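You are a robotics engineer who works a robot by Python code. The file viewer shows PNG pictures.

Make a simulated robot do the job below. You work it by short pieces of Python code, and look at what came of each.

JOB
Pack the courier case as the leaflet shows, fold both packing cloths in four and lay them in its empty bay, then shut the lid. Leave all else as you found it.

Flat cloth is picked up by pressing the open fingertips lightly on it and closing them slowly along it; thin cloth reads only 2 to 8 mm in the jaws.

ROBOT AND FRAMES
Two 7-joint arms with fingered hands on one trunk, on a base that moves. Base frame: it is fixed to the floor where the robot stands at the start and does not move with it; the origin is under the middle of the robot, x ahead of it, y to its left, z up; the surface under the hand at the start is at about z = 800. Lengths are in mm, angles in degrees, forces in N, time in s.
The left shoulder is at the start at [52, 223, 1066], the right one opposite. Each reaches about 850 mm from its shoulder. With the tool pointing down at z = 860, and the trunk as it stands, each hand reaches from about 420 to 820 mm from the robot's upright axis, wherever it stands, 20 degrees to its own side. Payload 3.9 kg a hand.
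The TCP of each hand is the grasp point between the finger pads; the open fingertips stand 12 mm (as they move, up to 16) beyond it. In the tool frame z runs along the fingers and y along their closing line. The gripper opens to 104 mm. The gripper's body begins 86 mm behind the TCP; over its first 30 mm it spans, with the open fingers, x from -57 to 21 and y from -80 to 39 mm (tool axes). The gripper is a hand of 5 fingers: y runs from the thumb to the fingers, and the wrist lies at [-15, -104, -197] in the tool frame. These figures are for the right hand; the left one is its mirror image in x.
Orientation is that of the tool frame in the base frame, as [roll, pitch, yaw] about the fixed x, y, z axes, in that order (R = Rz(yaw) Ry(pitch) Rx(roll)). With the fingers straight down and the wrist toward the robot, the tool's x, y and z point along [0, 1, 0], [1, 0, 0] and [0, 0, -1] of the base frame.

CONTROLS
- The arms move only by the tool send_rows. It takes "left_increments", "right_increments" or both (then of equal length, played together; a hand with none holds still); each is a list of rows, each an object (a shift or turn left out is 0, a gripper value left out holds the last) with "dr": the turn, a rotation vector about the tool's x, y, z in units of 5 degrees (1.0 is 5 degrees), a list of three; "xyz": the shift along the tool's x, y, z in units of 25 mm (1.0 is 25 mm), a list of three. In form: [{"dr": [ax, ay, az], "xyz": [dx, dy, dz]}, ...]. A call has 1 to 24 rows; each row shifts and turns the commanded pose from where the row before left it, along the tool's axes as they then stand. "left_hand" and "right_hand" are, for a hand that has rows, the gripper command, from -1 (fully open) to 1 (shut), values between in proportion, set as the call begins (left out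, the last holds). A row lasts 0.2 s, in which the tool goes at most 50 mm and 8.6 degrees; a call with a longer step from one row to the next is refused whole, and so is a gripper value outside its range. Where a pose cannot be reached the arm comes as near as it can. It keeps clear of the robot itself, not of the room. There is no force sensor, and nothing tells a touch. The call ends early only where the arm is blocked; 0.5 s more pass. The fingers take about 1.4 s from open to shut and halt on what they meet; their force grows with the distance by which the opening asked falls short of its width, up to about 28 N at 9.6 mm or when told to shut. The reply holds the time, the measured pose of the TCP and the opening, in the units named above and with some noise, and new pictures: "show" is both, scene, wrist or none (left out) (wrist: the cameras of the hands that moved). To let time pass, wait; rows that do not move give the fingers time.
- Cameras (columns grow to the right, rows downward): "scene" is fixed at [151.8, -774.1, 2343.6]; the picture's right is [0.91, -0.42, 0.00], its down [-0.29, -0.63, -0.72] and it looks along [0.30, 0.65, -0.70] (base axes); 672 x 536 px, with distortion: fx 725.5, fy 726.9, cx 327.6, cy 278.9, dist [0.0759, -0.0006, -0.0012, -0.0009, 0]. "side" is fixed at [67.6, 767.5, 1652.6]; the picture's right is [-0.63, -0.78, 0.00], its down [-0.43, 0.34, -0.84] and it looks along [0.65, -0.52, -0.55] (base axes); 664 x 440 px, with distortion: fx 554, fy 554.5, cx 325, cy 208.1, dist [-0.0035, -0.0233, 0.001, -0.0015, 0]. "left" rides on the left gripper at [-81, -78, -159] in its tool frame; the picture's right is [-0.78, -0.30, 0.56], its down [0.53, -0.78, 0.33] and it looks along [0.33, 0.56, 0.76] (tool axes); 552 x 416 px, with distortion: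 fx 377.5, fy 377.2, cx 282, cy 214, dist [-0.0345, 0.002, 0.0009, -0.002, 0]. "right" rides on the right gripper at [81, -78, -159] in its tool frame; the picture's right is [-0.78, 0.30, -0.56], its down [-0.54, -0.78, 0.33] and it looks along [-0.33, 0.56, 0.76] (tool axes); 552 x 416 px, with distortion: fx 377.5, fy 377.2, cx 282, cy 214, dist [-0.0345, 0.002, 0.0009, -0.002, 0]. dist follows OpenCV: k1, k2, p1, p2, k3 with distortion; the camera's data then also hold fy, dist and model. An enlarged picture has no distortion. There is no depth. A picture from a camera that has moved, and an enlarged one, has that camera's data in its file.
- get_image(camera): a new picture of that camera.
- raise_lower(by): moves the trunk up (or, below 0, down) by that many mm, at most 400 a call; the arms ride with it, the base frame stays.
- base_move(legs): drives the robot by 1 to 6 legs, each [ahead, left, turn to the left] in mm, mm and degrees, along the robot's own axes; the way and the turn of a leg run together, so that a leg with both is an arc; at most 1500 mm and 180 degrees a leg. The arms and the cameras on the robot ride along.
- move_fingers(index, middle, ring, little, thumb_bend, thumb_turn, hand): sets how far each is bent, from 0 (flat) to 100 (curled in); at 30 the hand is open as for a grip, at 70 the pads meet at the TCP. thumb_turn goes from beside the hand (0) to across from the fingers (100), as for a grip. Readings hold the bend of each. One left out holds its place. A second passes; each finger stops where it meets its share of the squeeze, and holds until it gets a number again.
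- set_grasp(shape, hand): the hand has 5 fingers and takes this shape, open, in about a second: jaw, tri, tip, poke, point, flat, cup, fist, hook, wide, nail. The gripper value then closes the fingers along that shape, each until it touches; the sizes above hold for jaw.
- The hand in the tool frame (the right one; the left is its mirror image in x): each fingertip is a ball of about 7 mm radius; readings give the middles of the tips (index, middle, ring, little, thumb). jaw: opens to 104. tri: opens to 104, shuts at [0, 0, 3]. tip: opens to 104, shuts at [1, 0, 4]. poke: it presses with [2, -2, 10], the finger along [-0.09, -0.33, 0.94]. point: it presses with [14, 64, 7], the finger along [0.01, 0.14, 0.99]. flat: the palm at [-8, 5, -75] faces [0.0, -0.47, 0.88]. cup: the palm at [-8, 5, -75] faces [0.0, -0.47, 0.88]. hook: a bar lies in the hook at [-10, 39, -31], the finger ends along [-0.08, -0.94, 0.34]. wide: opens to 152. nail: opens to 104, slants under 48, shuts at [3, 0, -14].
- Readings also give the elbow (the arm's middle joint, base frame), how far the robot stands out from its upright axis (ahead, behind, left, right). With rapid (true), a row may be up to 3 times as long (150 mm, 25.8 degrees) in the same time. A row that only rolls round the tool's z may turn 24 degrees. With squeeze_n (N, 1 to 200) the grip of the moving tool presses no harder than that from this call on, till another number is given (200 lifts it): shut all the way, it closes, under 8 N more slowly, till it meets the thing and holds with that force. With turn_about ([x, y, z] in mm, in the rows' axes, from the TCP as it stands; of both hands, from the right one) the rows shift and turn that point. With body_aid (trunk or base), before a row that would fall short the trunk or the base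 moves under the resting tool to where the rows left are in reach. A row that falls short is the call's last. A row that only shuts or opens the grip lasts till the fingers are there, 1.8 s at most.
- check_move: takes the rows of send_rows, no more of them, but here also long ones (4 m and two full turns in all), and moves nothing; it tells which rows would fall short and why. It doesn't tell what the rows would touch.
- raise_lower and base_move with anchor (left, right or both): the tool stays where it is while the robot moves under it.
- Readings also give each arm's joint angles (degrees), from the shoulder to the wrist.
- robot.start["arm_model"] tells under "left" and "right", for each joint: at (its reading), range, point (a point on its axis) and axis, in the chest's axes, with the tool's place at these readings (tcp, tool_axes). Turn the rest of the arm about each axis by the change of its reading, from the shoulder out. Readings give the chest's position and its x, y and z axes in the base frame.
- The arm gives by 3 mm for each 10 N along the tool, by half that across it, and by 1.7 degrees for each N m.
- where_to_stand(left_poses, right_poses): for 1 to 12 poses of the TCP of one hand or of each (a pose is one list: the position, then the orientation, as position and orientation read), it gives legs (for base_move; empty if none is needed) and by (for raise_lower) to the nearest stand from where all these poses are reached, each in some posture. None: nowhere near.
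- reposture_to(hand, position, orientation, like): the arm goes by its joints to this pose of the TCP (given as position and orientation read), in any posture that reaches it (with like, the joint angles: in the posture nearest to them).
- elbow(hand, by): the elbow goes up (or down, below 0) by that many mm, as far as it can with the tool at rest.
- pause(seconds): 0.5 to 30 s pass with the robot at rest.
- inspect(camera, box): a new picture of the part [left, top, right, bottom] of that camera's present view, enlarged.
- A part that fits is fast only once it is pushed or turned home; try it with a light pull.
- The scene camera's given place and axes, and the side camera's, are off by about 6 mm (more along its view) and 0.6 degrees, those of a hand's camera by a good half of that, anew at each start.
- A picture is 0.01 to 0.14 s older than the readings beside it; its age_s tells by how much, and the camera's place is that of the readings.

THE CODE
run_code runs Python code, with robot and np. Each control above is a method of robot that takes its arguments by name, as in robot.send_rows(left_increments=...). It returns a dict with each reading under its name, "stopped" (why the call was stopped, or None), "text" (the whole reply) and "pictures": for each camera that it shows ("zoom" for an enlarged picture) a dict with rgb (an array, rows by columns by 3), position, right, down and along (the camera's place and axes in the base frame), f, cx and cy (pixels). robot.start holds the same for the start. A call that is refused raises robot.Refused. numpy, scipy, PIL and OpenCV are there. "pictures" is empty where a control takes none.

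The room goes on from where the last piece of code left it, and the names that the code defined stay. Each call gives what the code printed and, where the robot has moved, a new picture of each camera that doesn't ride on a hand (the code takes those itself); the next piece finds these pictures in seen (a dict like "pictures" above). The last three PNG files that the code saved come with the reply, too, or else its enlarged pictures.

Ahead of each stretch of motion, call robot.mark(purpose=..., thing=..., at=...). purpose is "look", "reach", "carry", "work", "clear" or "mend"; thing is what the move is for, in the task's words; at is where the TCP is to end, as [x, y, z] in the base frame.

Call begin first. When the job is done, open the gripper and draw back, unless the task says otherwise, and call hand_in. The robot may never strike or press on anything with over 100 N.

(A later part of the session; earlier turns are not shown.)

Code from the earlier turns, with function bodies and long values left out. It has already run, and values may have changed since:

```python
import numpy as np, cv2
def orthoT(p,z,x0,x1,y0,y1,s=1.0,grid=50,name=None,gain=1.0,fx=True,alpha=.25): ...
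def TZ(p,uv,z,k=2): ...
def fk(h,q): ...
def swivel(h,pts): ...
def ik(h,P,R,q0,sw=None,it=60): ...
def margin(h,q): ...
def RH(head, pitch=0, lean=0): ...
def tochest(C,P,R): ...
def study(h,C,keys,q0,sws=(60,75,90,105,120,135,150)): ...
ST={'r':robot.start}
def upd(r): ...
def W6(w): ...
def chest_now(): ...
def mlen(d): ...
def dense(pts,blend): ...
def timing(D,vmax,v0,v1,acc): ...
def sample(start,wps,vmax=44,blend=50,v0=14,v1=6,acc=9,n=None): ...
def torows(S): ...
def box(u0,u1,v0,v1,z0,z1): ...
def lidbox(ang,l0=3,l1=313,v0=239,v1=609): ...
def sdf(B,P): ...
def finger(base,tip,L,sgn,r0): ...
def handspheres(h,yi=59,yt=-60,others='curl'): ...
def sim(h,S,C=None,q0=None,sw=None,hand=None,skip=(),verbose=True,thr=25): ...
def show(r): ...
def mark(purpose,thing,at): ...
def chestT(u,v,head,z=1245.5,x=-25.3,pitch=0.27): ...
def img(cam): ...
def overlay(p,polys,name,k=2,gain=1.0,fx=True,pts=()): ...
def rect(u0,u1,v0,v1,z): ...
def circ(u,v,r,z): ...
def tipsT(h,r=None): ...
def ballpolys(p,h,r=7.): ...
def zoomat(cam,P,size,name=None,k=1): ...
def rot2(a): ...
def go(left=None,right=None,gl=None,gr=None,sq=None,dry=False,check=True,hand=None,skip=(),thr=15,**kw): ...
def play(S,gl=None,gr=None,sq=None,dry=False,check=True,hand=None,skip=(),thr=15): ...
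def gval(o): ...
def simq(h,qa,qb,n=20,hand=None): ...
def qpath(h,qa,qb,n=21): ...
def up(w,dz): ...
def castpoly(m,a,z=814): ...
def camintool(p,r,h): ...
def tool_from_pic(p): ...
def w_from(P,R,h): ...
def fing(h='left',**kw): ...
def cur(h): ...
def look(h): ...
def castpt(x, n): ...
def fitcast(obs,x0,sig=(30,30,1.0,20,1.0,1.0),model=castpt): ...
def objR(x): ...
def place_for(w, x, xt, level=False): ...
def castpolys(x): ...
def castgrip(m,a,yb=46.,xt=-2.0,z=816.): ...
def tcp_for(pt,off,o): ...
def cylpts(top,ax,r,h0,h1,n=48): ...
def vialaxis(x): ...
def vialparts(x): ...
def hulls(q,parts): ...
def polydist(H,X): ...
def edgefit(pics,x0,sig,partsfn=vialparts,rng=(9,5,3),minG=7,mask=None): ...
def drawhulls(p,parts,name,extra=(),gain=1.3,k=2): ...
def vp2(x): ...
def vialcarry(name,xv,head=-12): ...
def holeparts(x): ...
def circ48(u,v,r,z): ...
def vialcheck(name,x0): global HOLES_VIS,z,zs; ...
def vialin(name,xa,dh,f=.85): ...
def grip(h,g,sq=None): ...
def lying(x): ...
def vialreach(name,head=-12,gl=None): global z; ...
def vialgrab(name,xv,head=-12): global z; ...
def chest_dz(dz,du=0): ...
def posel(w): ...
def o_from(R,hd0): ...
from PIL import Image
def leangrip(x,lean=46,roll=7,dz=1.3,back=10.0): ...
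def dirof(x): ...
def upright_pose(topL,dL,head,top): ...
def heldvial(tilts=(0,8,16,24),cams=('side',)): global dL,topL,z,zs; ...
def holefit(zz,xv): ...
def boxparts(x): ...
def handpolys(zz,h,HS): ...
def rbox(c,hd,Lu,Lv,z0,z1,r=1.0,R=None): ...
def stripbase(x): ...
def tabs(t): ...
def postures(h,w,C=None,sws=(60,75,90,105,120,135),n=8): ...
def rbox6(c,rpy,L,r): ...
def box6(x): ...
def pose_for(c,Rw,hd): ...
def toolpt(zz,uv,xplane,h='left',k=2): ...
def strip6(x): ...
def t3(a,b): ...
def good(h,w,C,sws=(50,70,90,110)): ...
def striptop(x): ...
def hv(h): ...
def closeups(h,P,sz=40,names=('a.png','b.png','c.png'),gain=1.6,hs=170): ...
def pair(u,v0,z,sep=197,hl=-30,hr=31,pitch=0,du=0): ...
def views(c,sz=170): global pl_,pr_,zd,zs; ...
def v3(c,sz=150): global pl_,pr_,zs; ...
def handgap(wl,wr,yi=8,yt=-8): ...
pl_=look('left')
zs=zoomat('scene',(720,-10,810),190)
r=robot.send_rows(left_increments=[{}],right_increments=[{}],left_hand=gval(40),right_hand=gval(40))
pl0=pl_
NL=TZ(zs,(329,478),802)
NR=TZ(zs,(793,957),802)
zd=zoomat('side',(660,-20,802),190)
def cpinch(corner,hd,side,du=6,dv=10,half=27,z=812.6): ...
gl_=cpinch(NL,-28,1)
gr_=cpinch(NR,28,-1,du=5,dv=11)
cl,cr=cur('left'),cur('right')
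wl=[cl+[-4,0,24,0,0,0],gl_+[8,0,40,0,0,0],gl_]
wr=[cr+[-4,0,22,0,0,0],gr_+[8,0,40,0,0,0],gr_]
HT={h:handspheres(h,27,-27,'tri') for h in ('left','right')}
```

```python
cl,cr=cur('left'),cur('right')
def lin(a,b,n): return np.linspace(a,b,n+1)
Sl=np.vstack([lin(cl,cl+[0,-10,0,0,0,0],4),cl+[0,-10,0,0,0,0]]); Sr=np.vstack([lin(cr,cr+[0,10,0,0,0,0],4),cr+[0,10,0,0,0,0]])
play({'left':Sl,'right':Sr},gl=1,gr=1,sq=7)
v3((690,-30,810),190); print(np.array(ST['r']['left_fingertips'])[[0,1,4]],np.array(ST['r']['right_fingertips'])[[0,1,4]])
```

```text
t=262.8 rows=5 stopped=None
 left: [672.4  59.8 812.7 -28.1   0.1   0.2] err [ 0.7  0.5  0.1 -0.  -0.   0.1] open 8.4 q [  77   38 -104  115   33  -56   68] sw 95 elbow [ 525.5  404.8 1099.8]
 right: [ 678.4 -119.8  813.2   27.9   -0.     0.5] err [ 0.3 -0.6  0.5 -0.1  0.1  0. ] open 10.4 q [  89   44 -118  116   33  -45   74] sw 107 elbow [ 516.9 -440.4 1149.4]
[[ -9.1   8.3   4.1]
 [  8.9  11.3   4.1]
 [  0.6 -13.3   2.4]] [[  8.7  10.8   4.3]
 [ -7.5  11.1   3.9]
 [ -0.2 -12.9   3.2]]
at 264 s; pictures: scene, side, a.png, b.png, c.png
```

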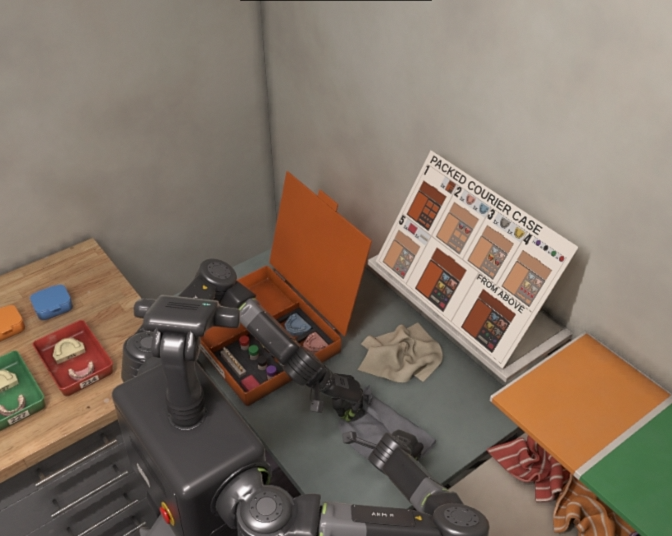

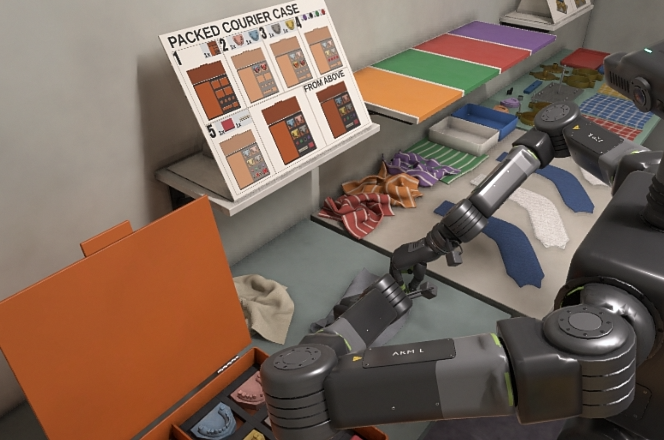

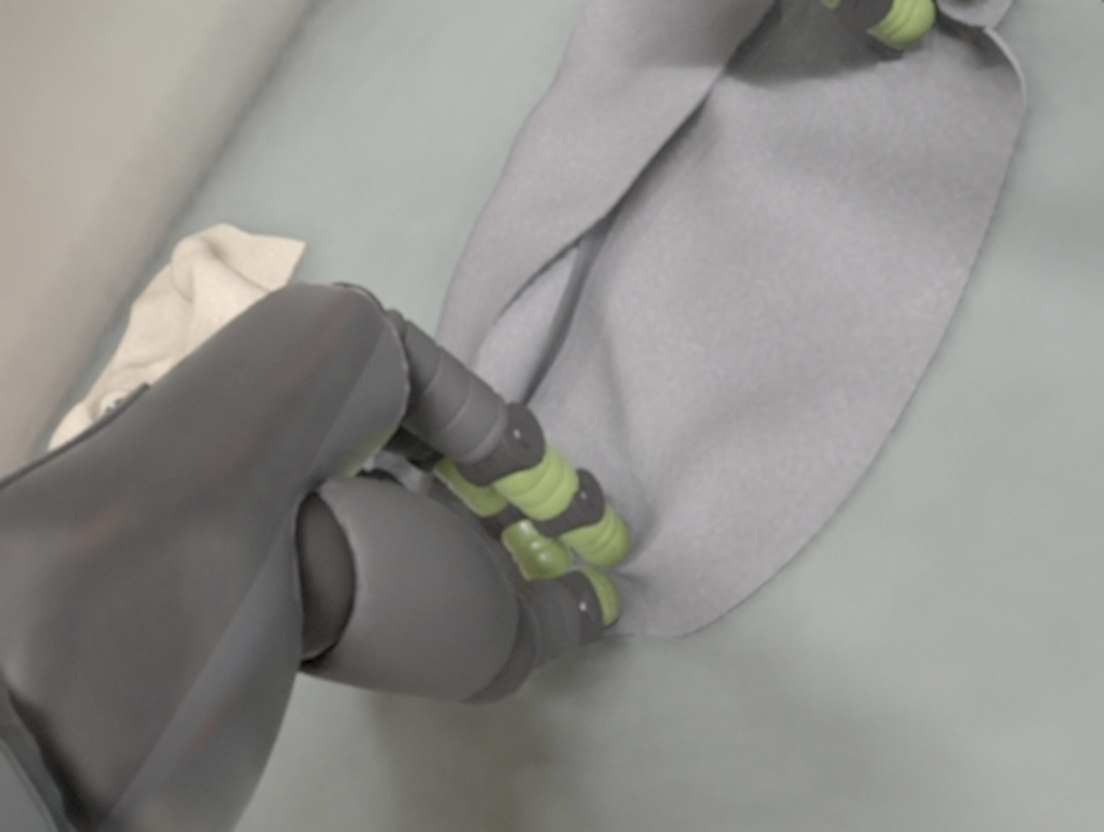

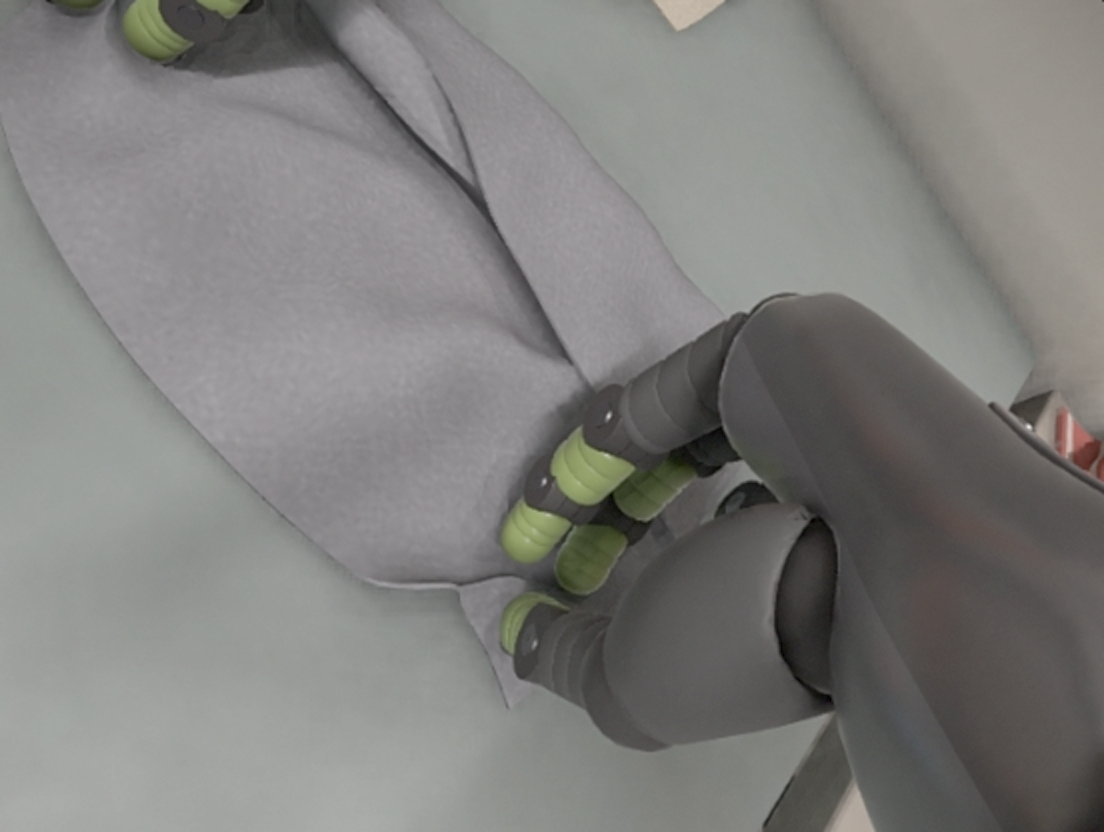

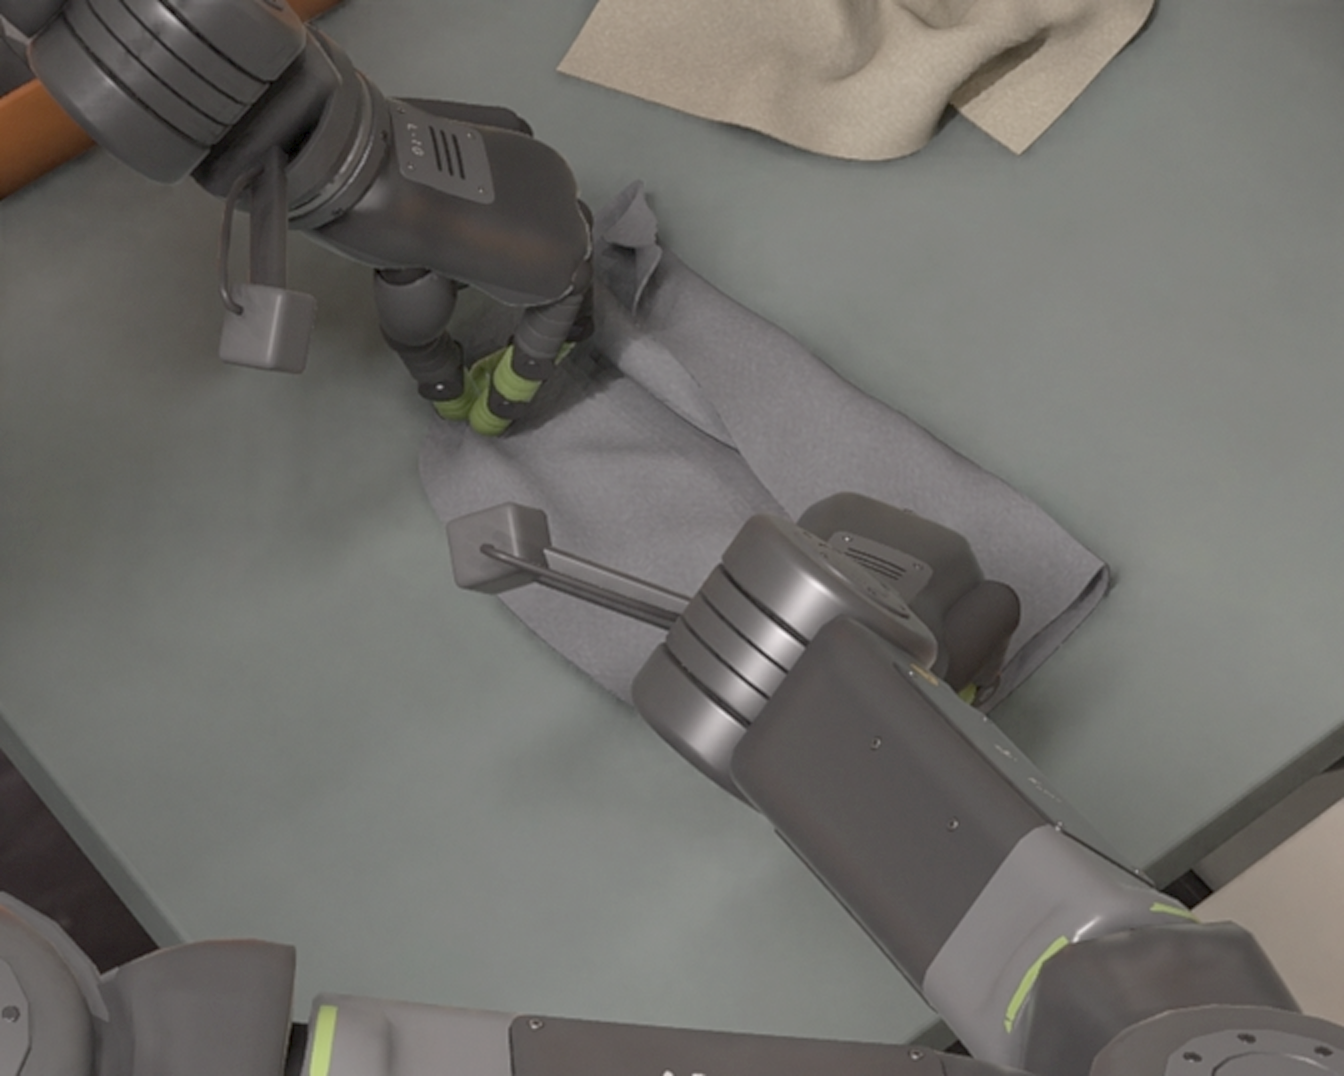

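```python
r=robot.get_image(camera='left'); print({k:r[k] for k in r if 'opening' in k or k=='time_s'}); 
if 'left_fingertips' in r: print(np.array(r['left_fingertips'])[[0,1,4]],np.array(r['right_fingertips'])[[0,1,4]])
z1=zoomat('left',cur('left')[:3],150); drawhulls(z1,[],'a.png',gain=1.6)
z2=zoomat('right',cur('right')[:3],150); drawhulls(z2,[],'b.png',gain=1.6)
zd=zoomat('side',cur('right')[:3],70); drawhulls(zd,[],'c.png',gain=1.6)
```

```text
{}
at 264 s; pictures: a.png, b.png, c.png
```

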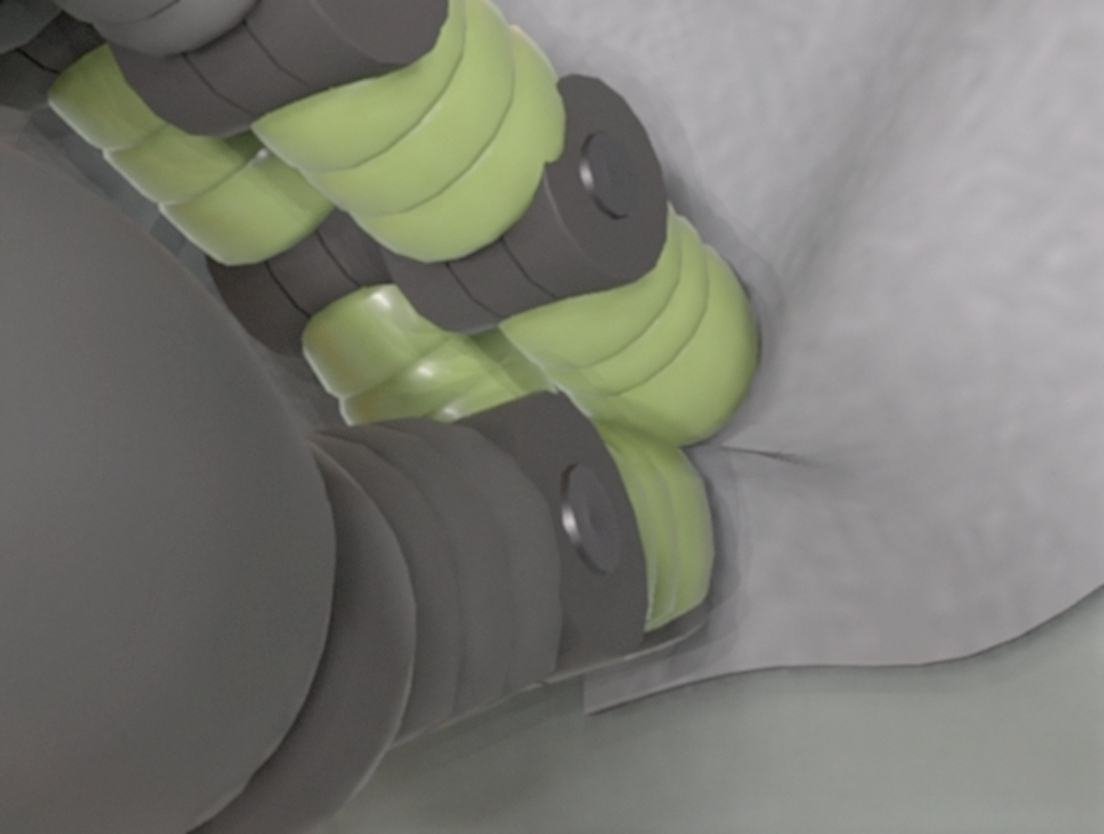

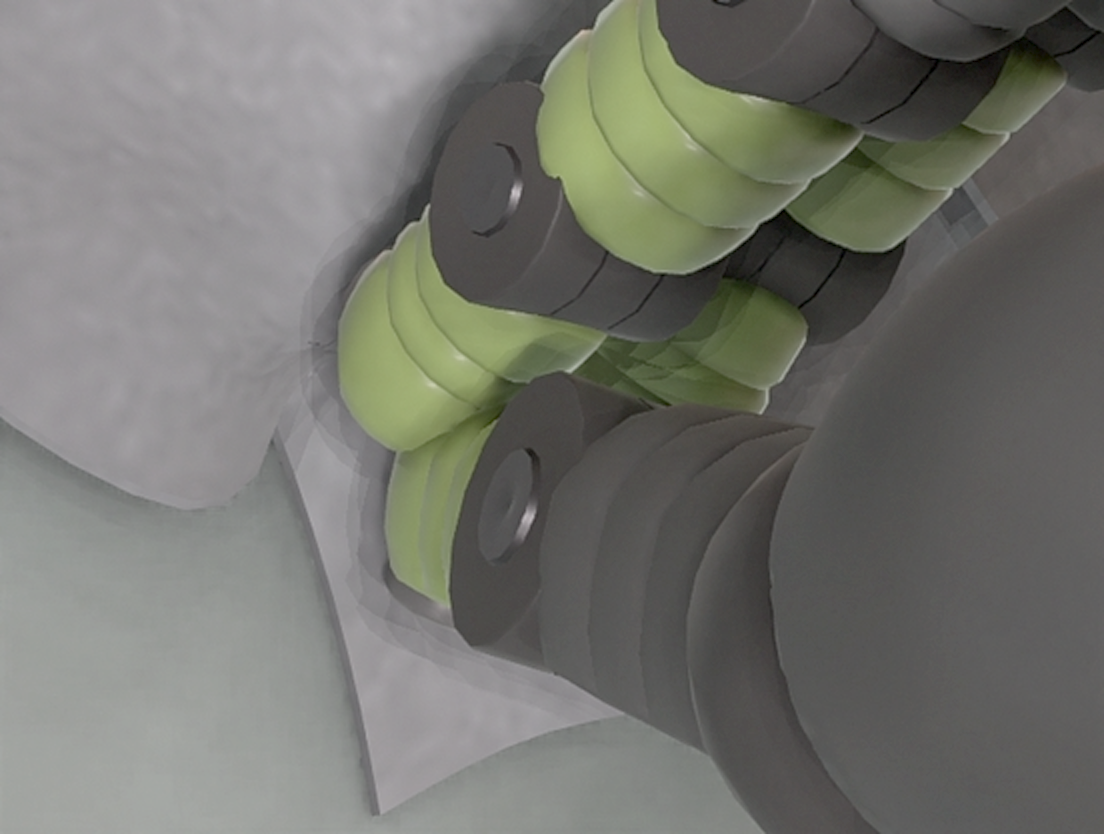

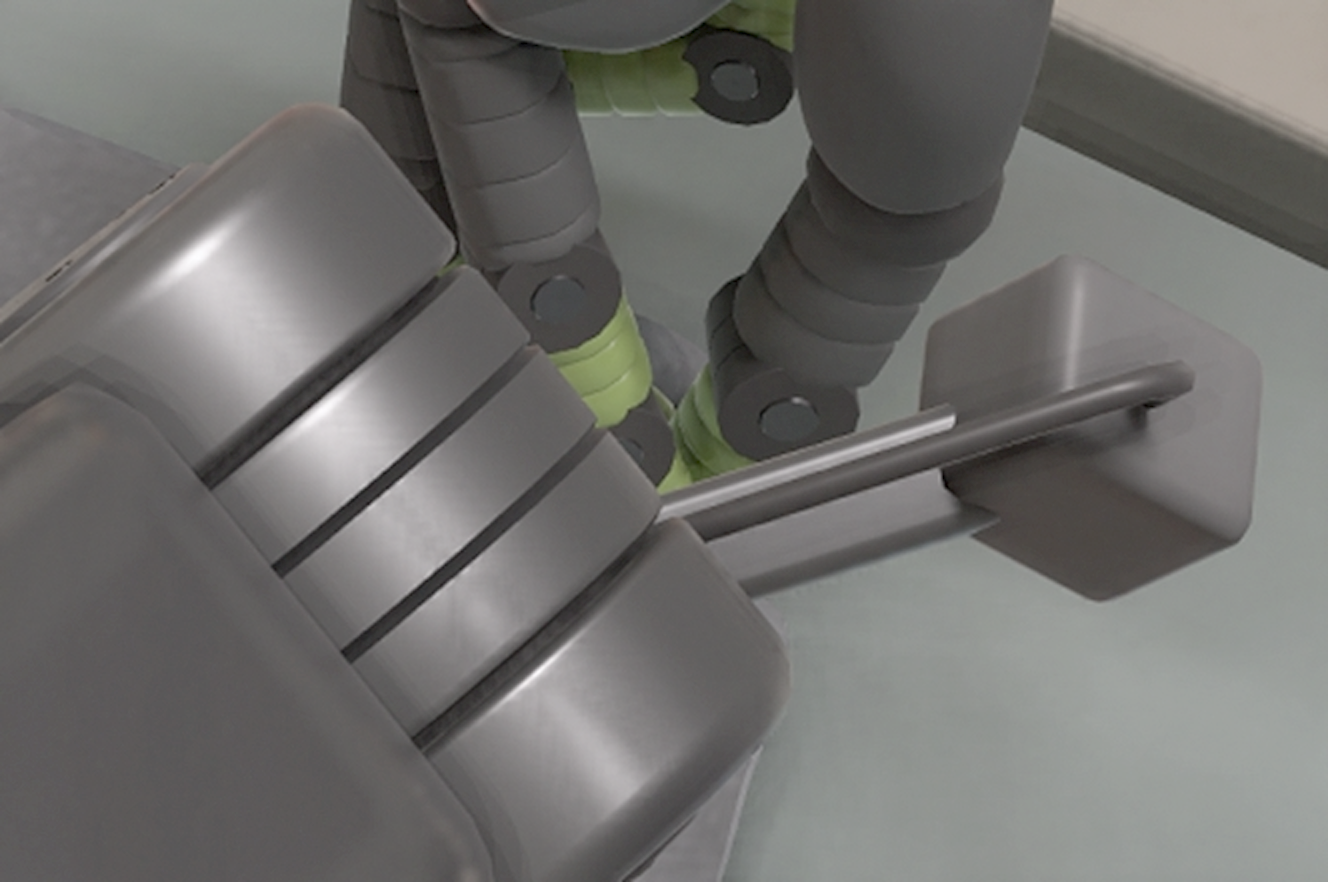

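```python
for h,z,uv in (('left',z1,(590,713)),('right',z2,(378,812))):
    c=cur(h); P=TZ(z,uv,802.5); print(h,P,c[:3],(P-c[:3])@RH(*c[3:]))
zs2=zoomat('scene',(690,-30,810),190)
o1=orthoT(zs2,802,580,860,-190,150,s=2.4,grid=20,gain=1.5); 
pl_=look('left'); pr_=look('right')
o2=orthoT(pl_,802,580,860,-190,150,s=2.4,grid=20,gain=1.5); o3=orthoT(pr_,802,580,860,-190,150,s=2.4,grid=20,gain=1.5)
Image.fromarray(np.hstack([o2,o3])).save('a.png')
z3=zoomat('left',cur('right')[:3]+[0,10,-5],110); drawhulls(z3,[],'b.png',gain=1.6)
zs3=zoomat('scene',cur('left')[:3],45); drawhulls(zs3,[],'c.png',gain=1.6)
```

```text
left [663.6  75.9 802.5] [672.3  59.5 813.3] [ 10.4 -15.4  10.8]
right [ 656.6 -134.1  802.5] [ 678.6 -119.9  813. ] [ -2.2 -26.1  10.5]
at 264 s; pictures: a.png, b.png, c.png
```

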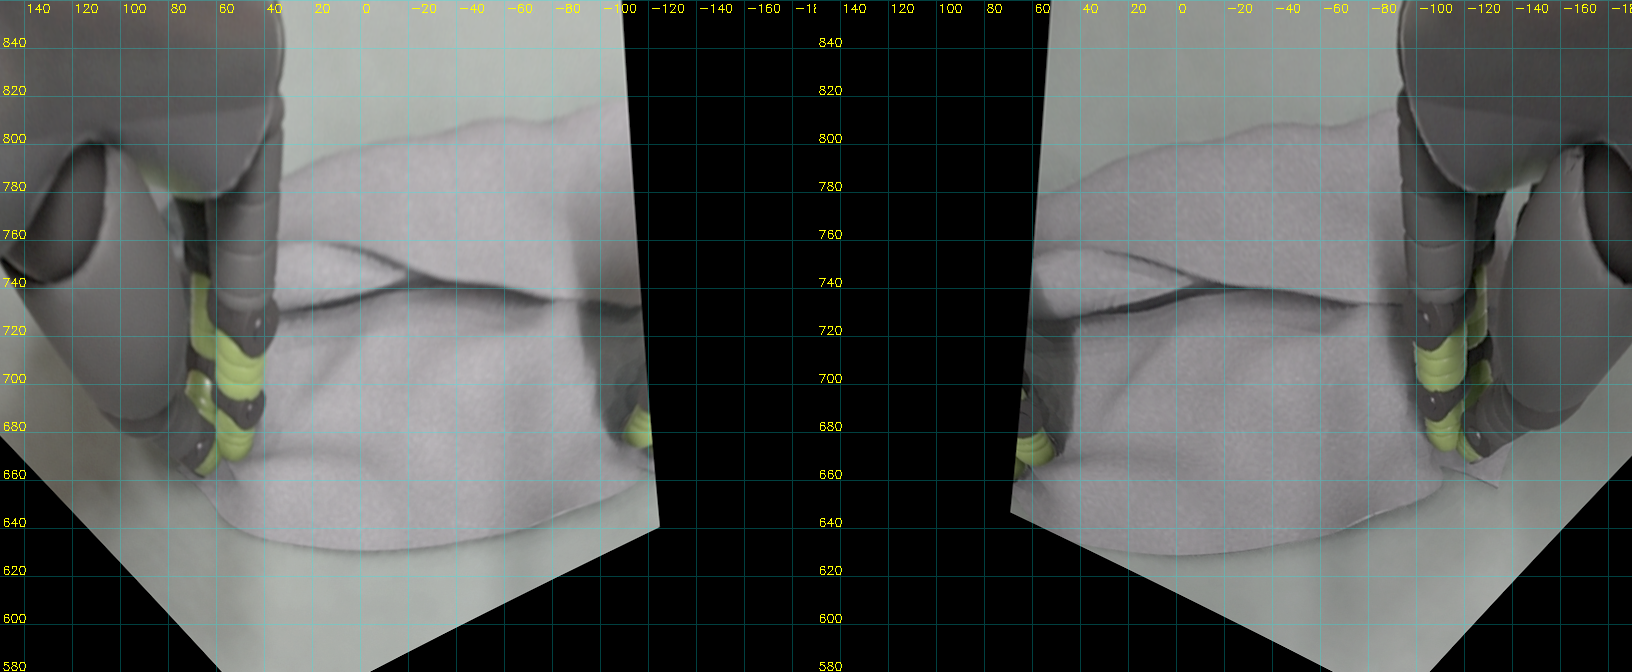

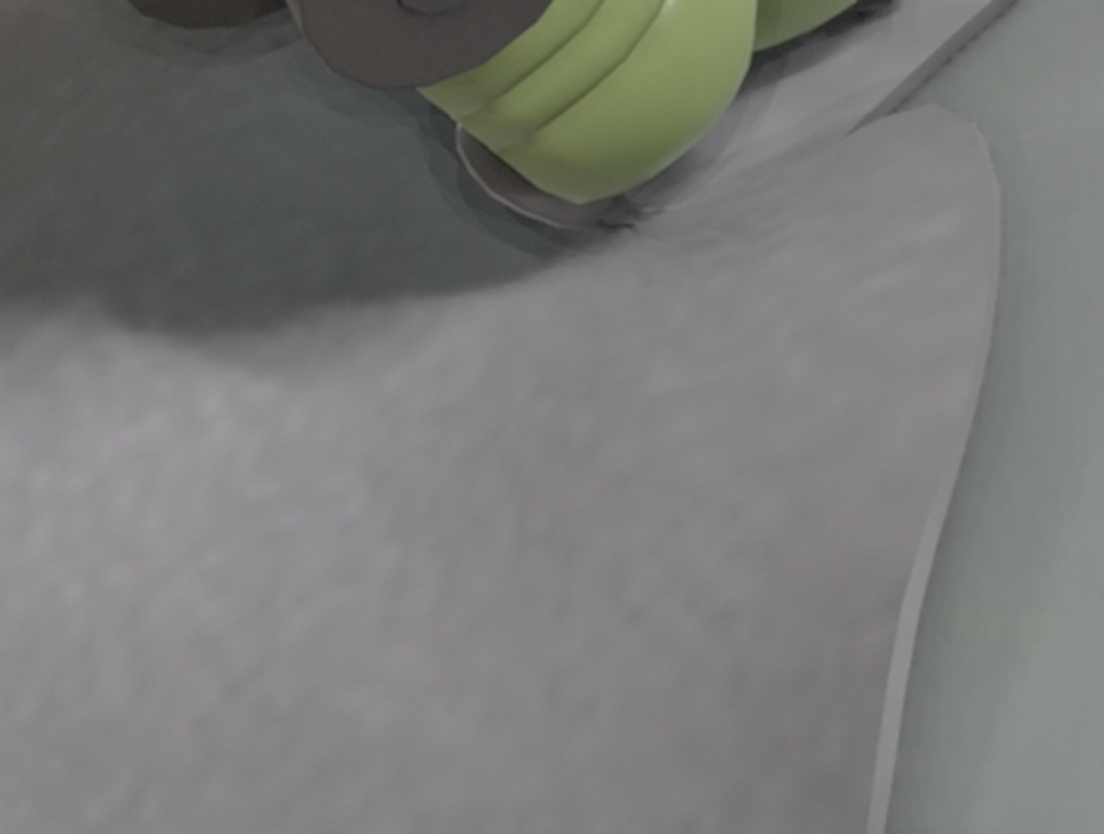

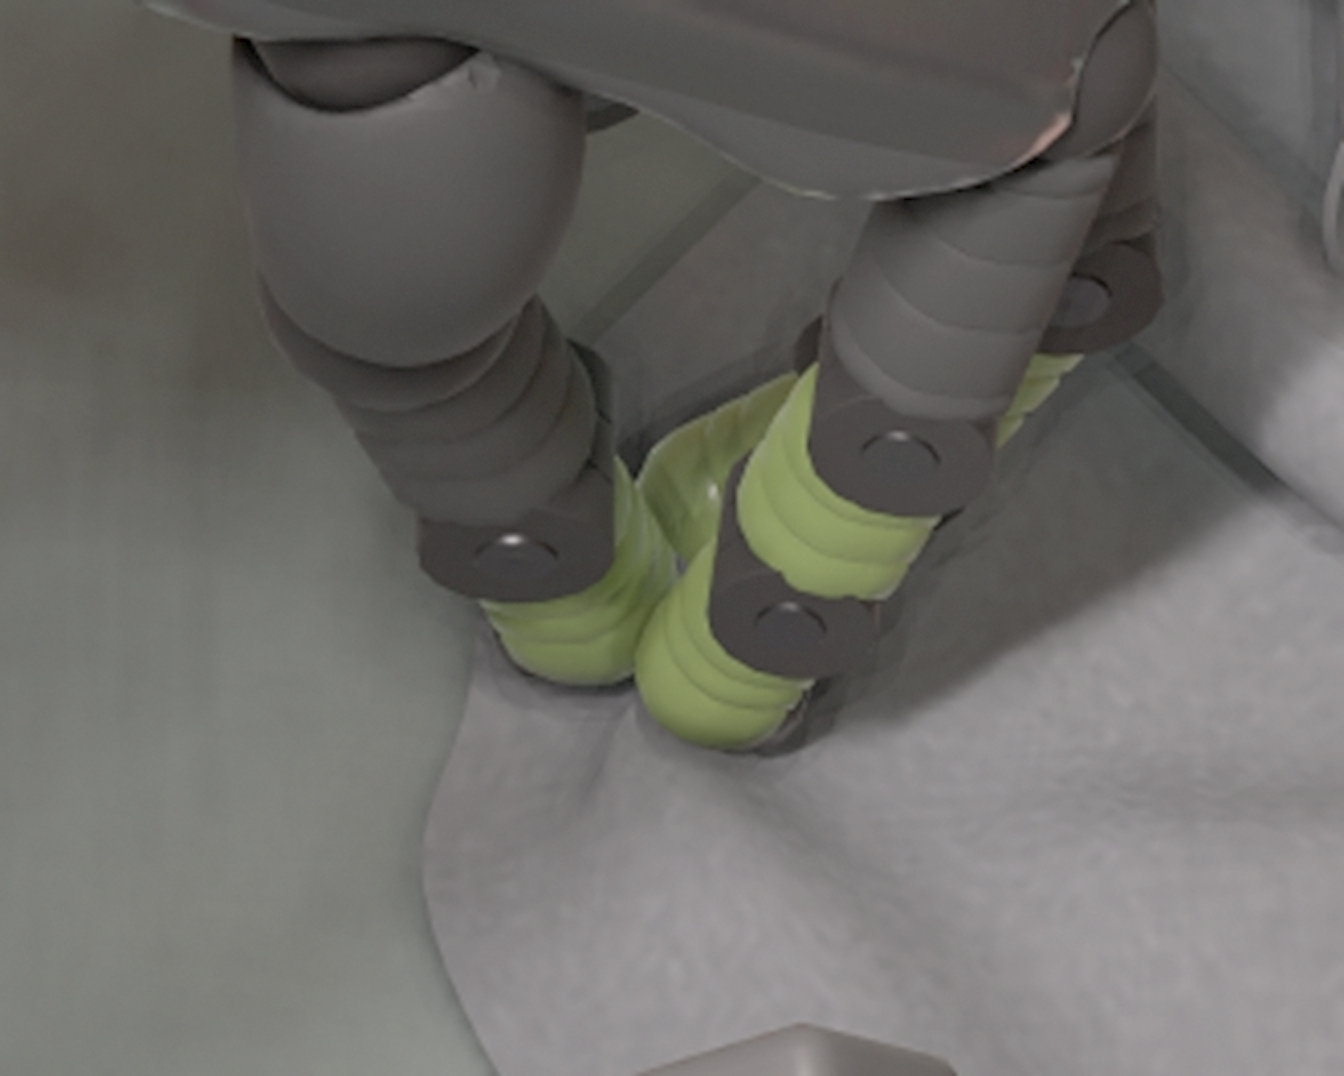

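```python
cl,cr=cur('left'),cur('right')
mark('mend','grey packing cloth, near corners',gl_)
tl=np.r_[gl_[:2],cl[2],-28,0,0]; tr=np.r_[gr_[0],gr_[1]+1,cr[2],28,0,0]
Sl=np.vstack([lin(cl,tl,5),tl,tl]); Sr=np.vstack([lin(cr,tr,5),tr,tr])
play({'left':Sl,'right':Sr},gl=gval(40),gr=gval(40))
v3((690,-30,810),190); print(tipsT('left')[[0,1,4]],tipsT('right')[[0,1,4]])
```

```text
t=266.1 rows=7 stopped=None
 left: [671.5  69.5 813.3 -28.2   0.1   0.1] err [-0.3 -0.2 -0.3 -0.2  0.1  0.1] open 39.4 q [  77   40 -104  116   33  -55   68] sw 95 elbow [ 516.8  413.6 1099.3]
 right: [ 679.  -129.9  813.3   27.9    0.3    0. ] err [ 0.2  0.4 -0.  -0.1  0.3  0. ] open 41.0 q [  89   45 -118  116   33  -45   73] sw 107 elbow [ 511.5 -448.8 1148.2]
[[691.8  49.  808.8]
 [698.7  64.3 809.3]
 [646.9  82.4 810.5]] [[ 697.9 -109.4  809.4]
 [ 707.3 -125.4  808.9]
 [ 654.1 -142.8  810.5]]
at 266 s; pictures: scene, side, a.png, b.png, c.png
```

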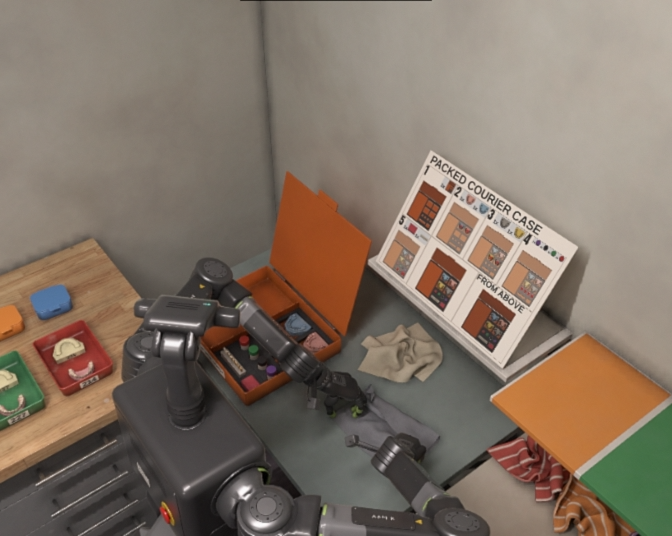

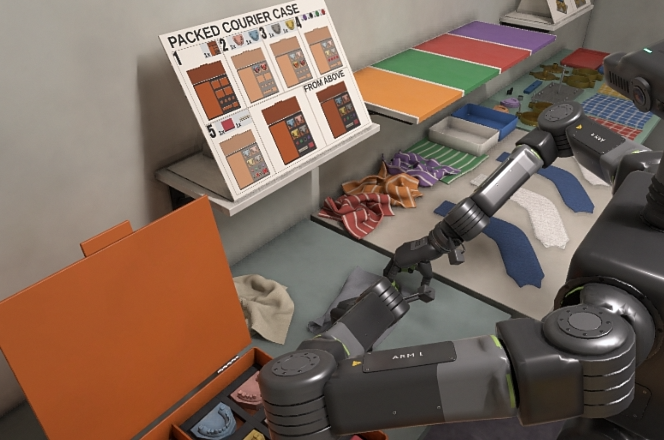

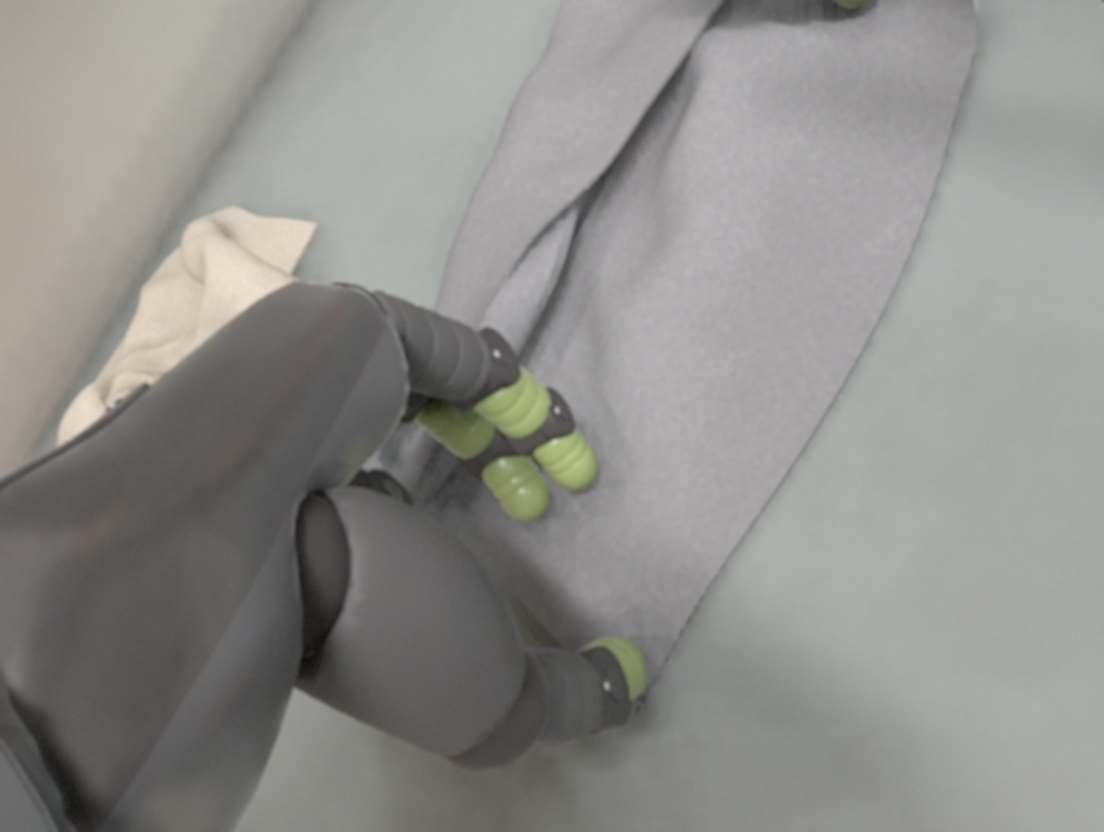

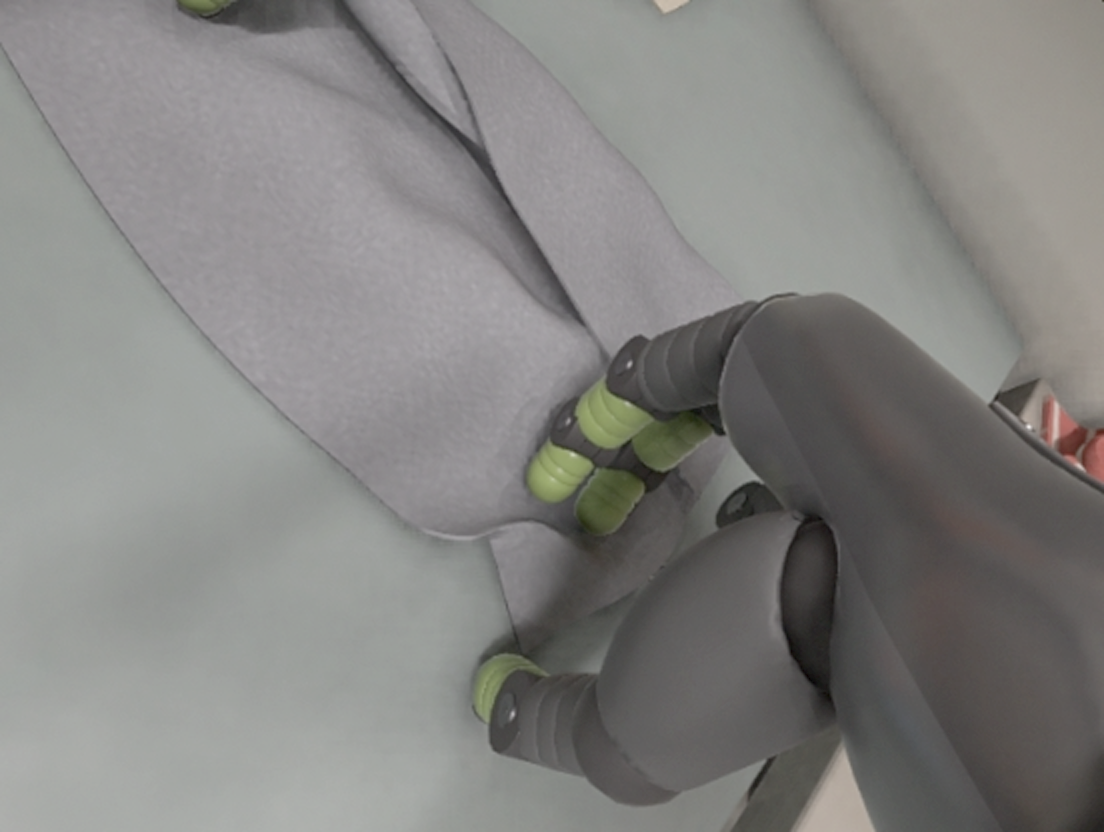

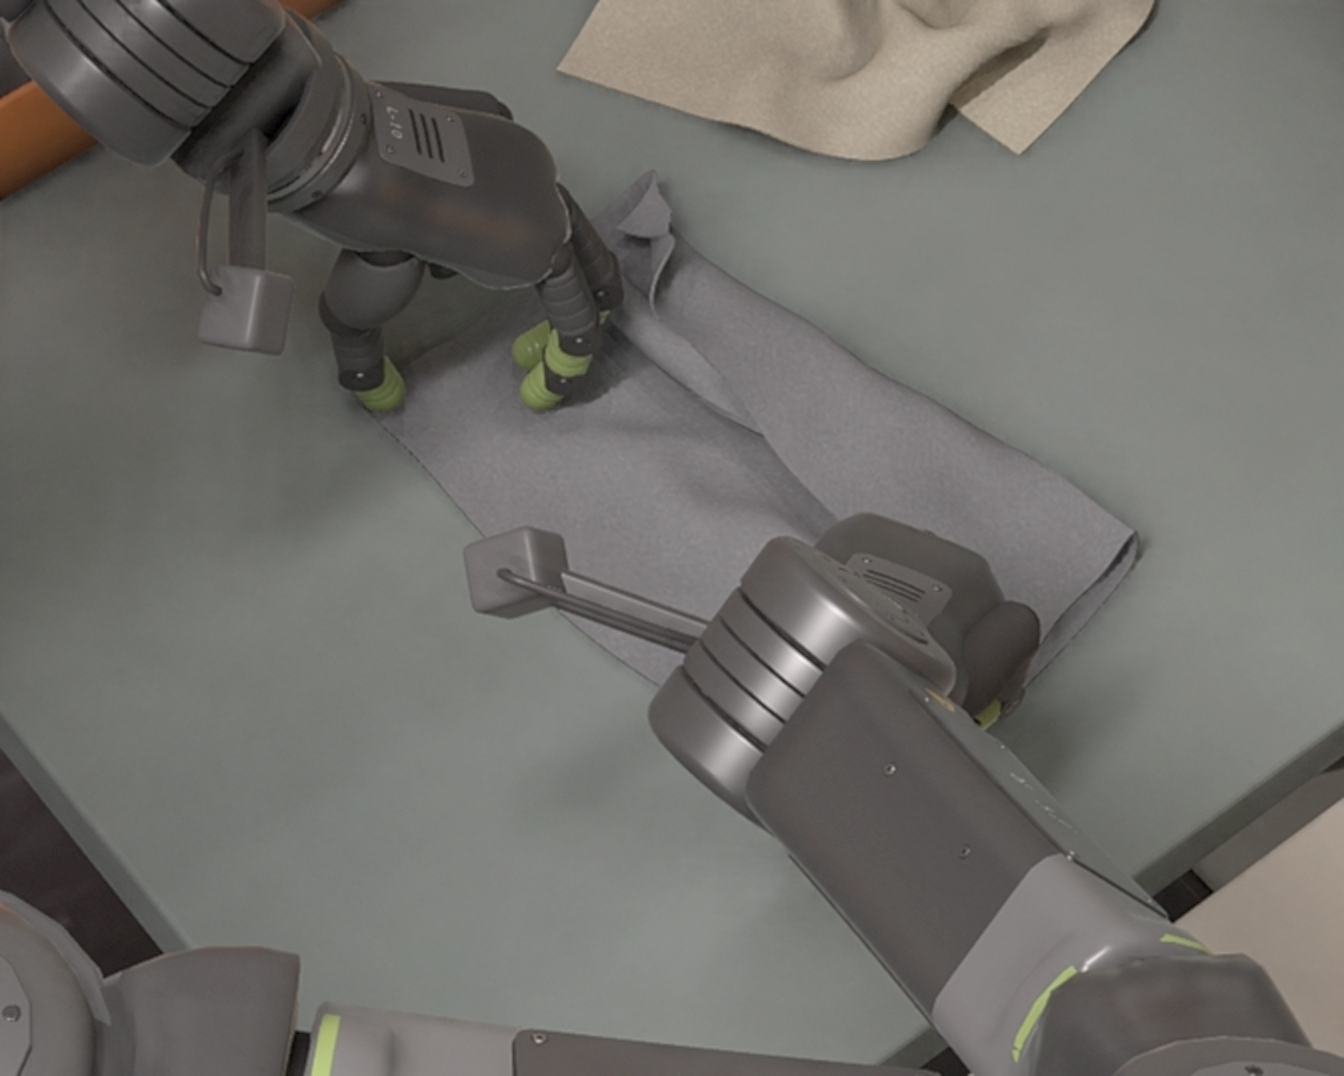

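```python
z2=zoomat('right',cur('right')[:3],210); drawhulls(z2,[],'a.png',gain=1.6)
c=cur('right')
for uv in [(495,545),(520,650),(570,625),(640,590),(690,520),(420,532),(525,523)]:
    P=TZ(pr_,uv,802.5); print(uv,P,(P-c[:3])@RH(*c[3:]))
orthoT(z2,802.5,620,740,-180,-70,s=7,grid=10,gain=1.6,name='b.png');
```

```text
(495, 545) [ 677.5 -113.4  802.5] [14.6  5.9  9.9]
(520, 650) [ 666.8 -138.3  802.5] [ -2.4 -15.2   9.8]
(570, 625) [ 683.2 -142.6  802.5] [-13.8  -2.7   9.9]
(640, 590) [ 709.6 -149.4  802.5] [-32.3  17.4   9.9]
(690, 520) [ 742.  -144.9  802.5] [-43.5  48.1  10. ]
(420, 532) [661.7 -99.7 802.5] [34.1 -1.5  9.9]
(525, 523) [ 689.  -113.7  802.5] [ 9.  16.   9.9]
at 266 s; pictures: a.png, b.png
```

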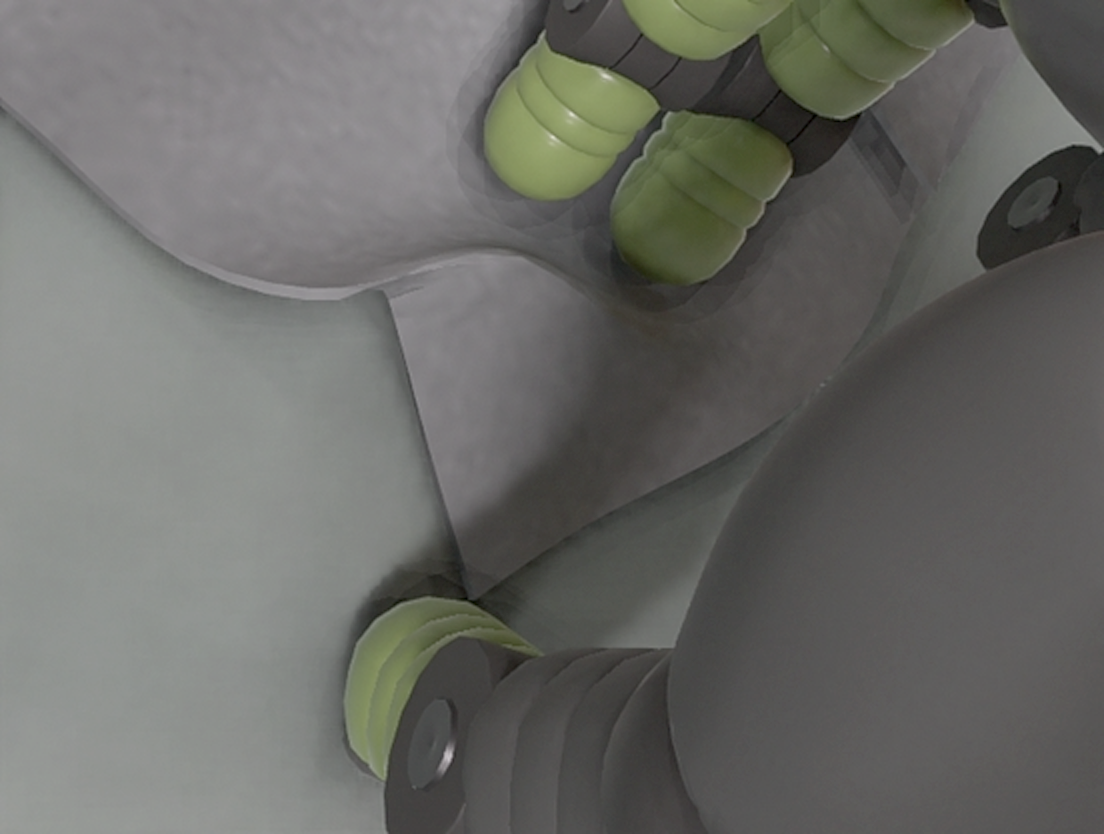

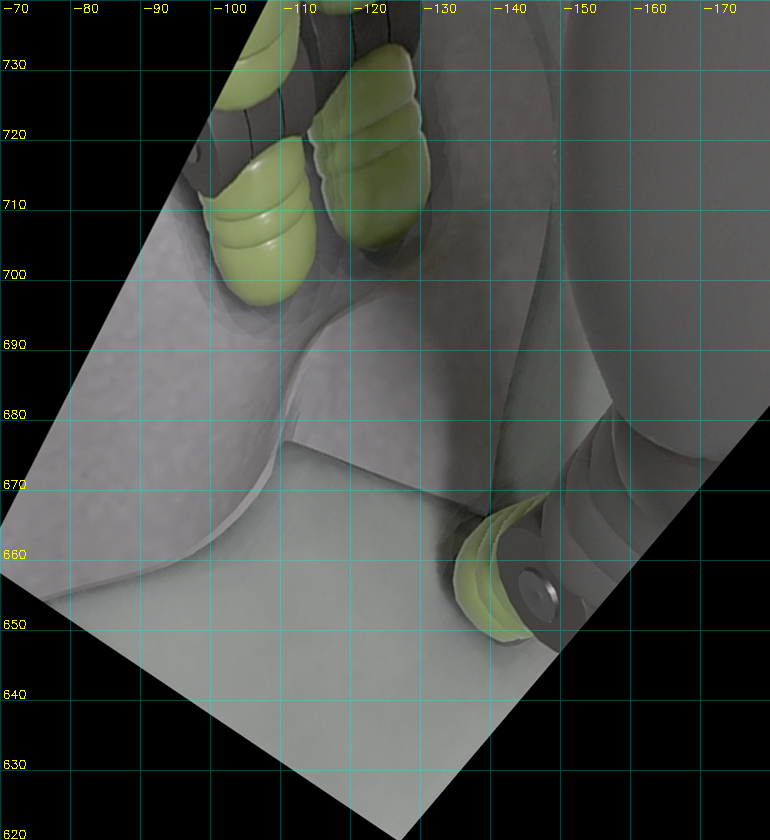

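```python
cl,cr=cur('left'),cur('right')
gr2=np.r_[698.5,-123,810.8,28,-2,0]; gl2=np.r_[cl[0],cl[1],810.8,-28,-2,0]
wr=[cr+[2,1,11,0,0,0],gr2+[-2,-1,13,0,0,0],gr2]; wl=[gl2]
go(left=wl,right=wr,vmax=14,v0=8,v1=3,acc=5,blend=8)
v3((690,-30,810),190); print(cur('left'),cur('right')); print(tipsT('left')[[0,1,4]],tipsT('right')[[0,1,4]]); print(np.array(ST['r']['left_fingertips'])[[0,1,4]],np.array(ST['r']['right_fingertips'])[[0,1,4]])
```

```text
t=267.4 rows=4 stopped=None
 left: [672.9  69.5 812.6 -28.   -1.8   0. ] err [ 2.  -0.2  1.8  0.   0.2  0. ] open 40.2 q [  78   39 -104  115   37  -56   66] sw 95 elbow [ 522.2  407.3 1100.8]
 right: [ 699.3 -123.4  814.    27.8   -2.1   -0.2] err [ 0.8 -0.4  3.2 -0.2 -0.1 -0.2] open 41.1 q [  92   41 -120  111   40  -43   69] sw 109 elbow [ 526.2 -430.6 1159.9]
[672.1  69.  813.5 -28.   -1.8  -0. ] [ 698.4 -123.7  812.8   28.    -2.1   -0.4]
[[693.   49.2 807.2]
 [701.5  64.4 808. ]
 [648.1  82.3 810.7]] [[ 718.1 -103.   809. ]
 [ 726.2 -119.6  808.7]
 [ 674.3 -136.3  812.3]]
[[ -8.5  27.5   4.5]
 [  8.9  27.8   3.7]
 [ -0.3 -27.8   2.8]] [[  9.3  26.3   4. ]
 [ -9.1  25.7   4.4]
 [  0.3 -28.1   2.7]]
at 267 s; pictures: scene, side, a.png, b.png, c.png
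```

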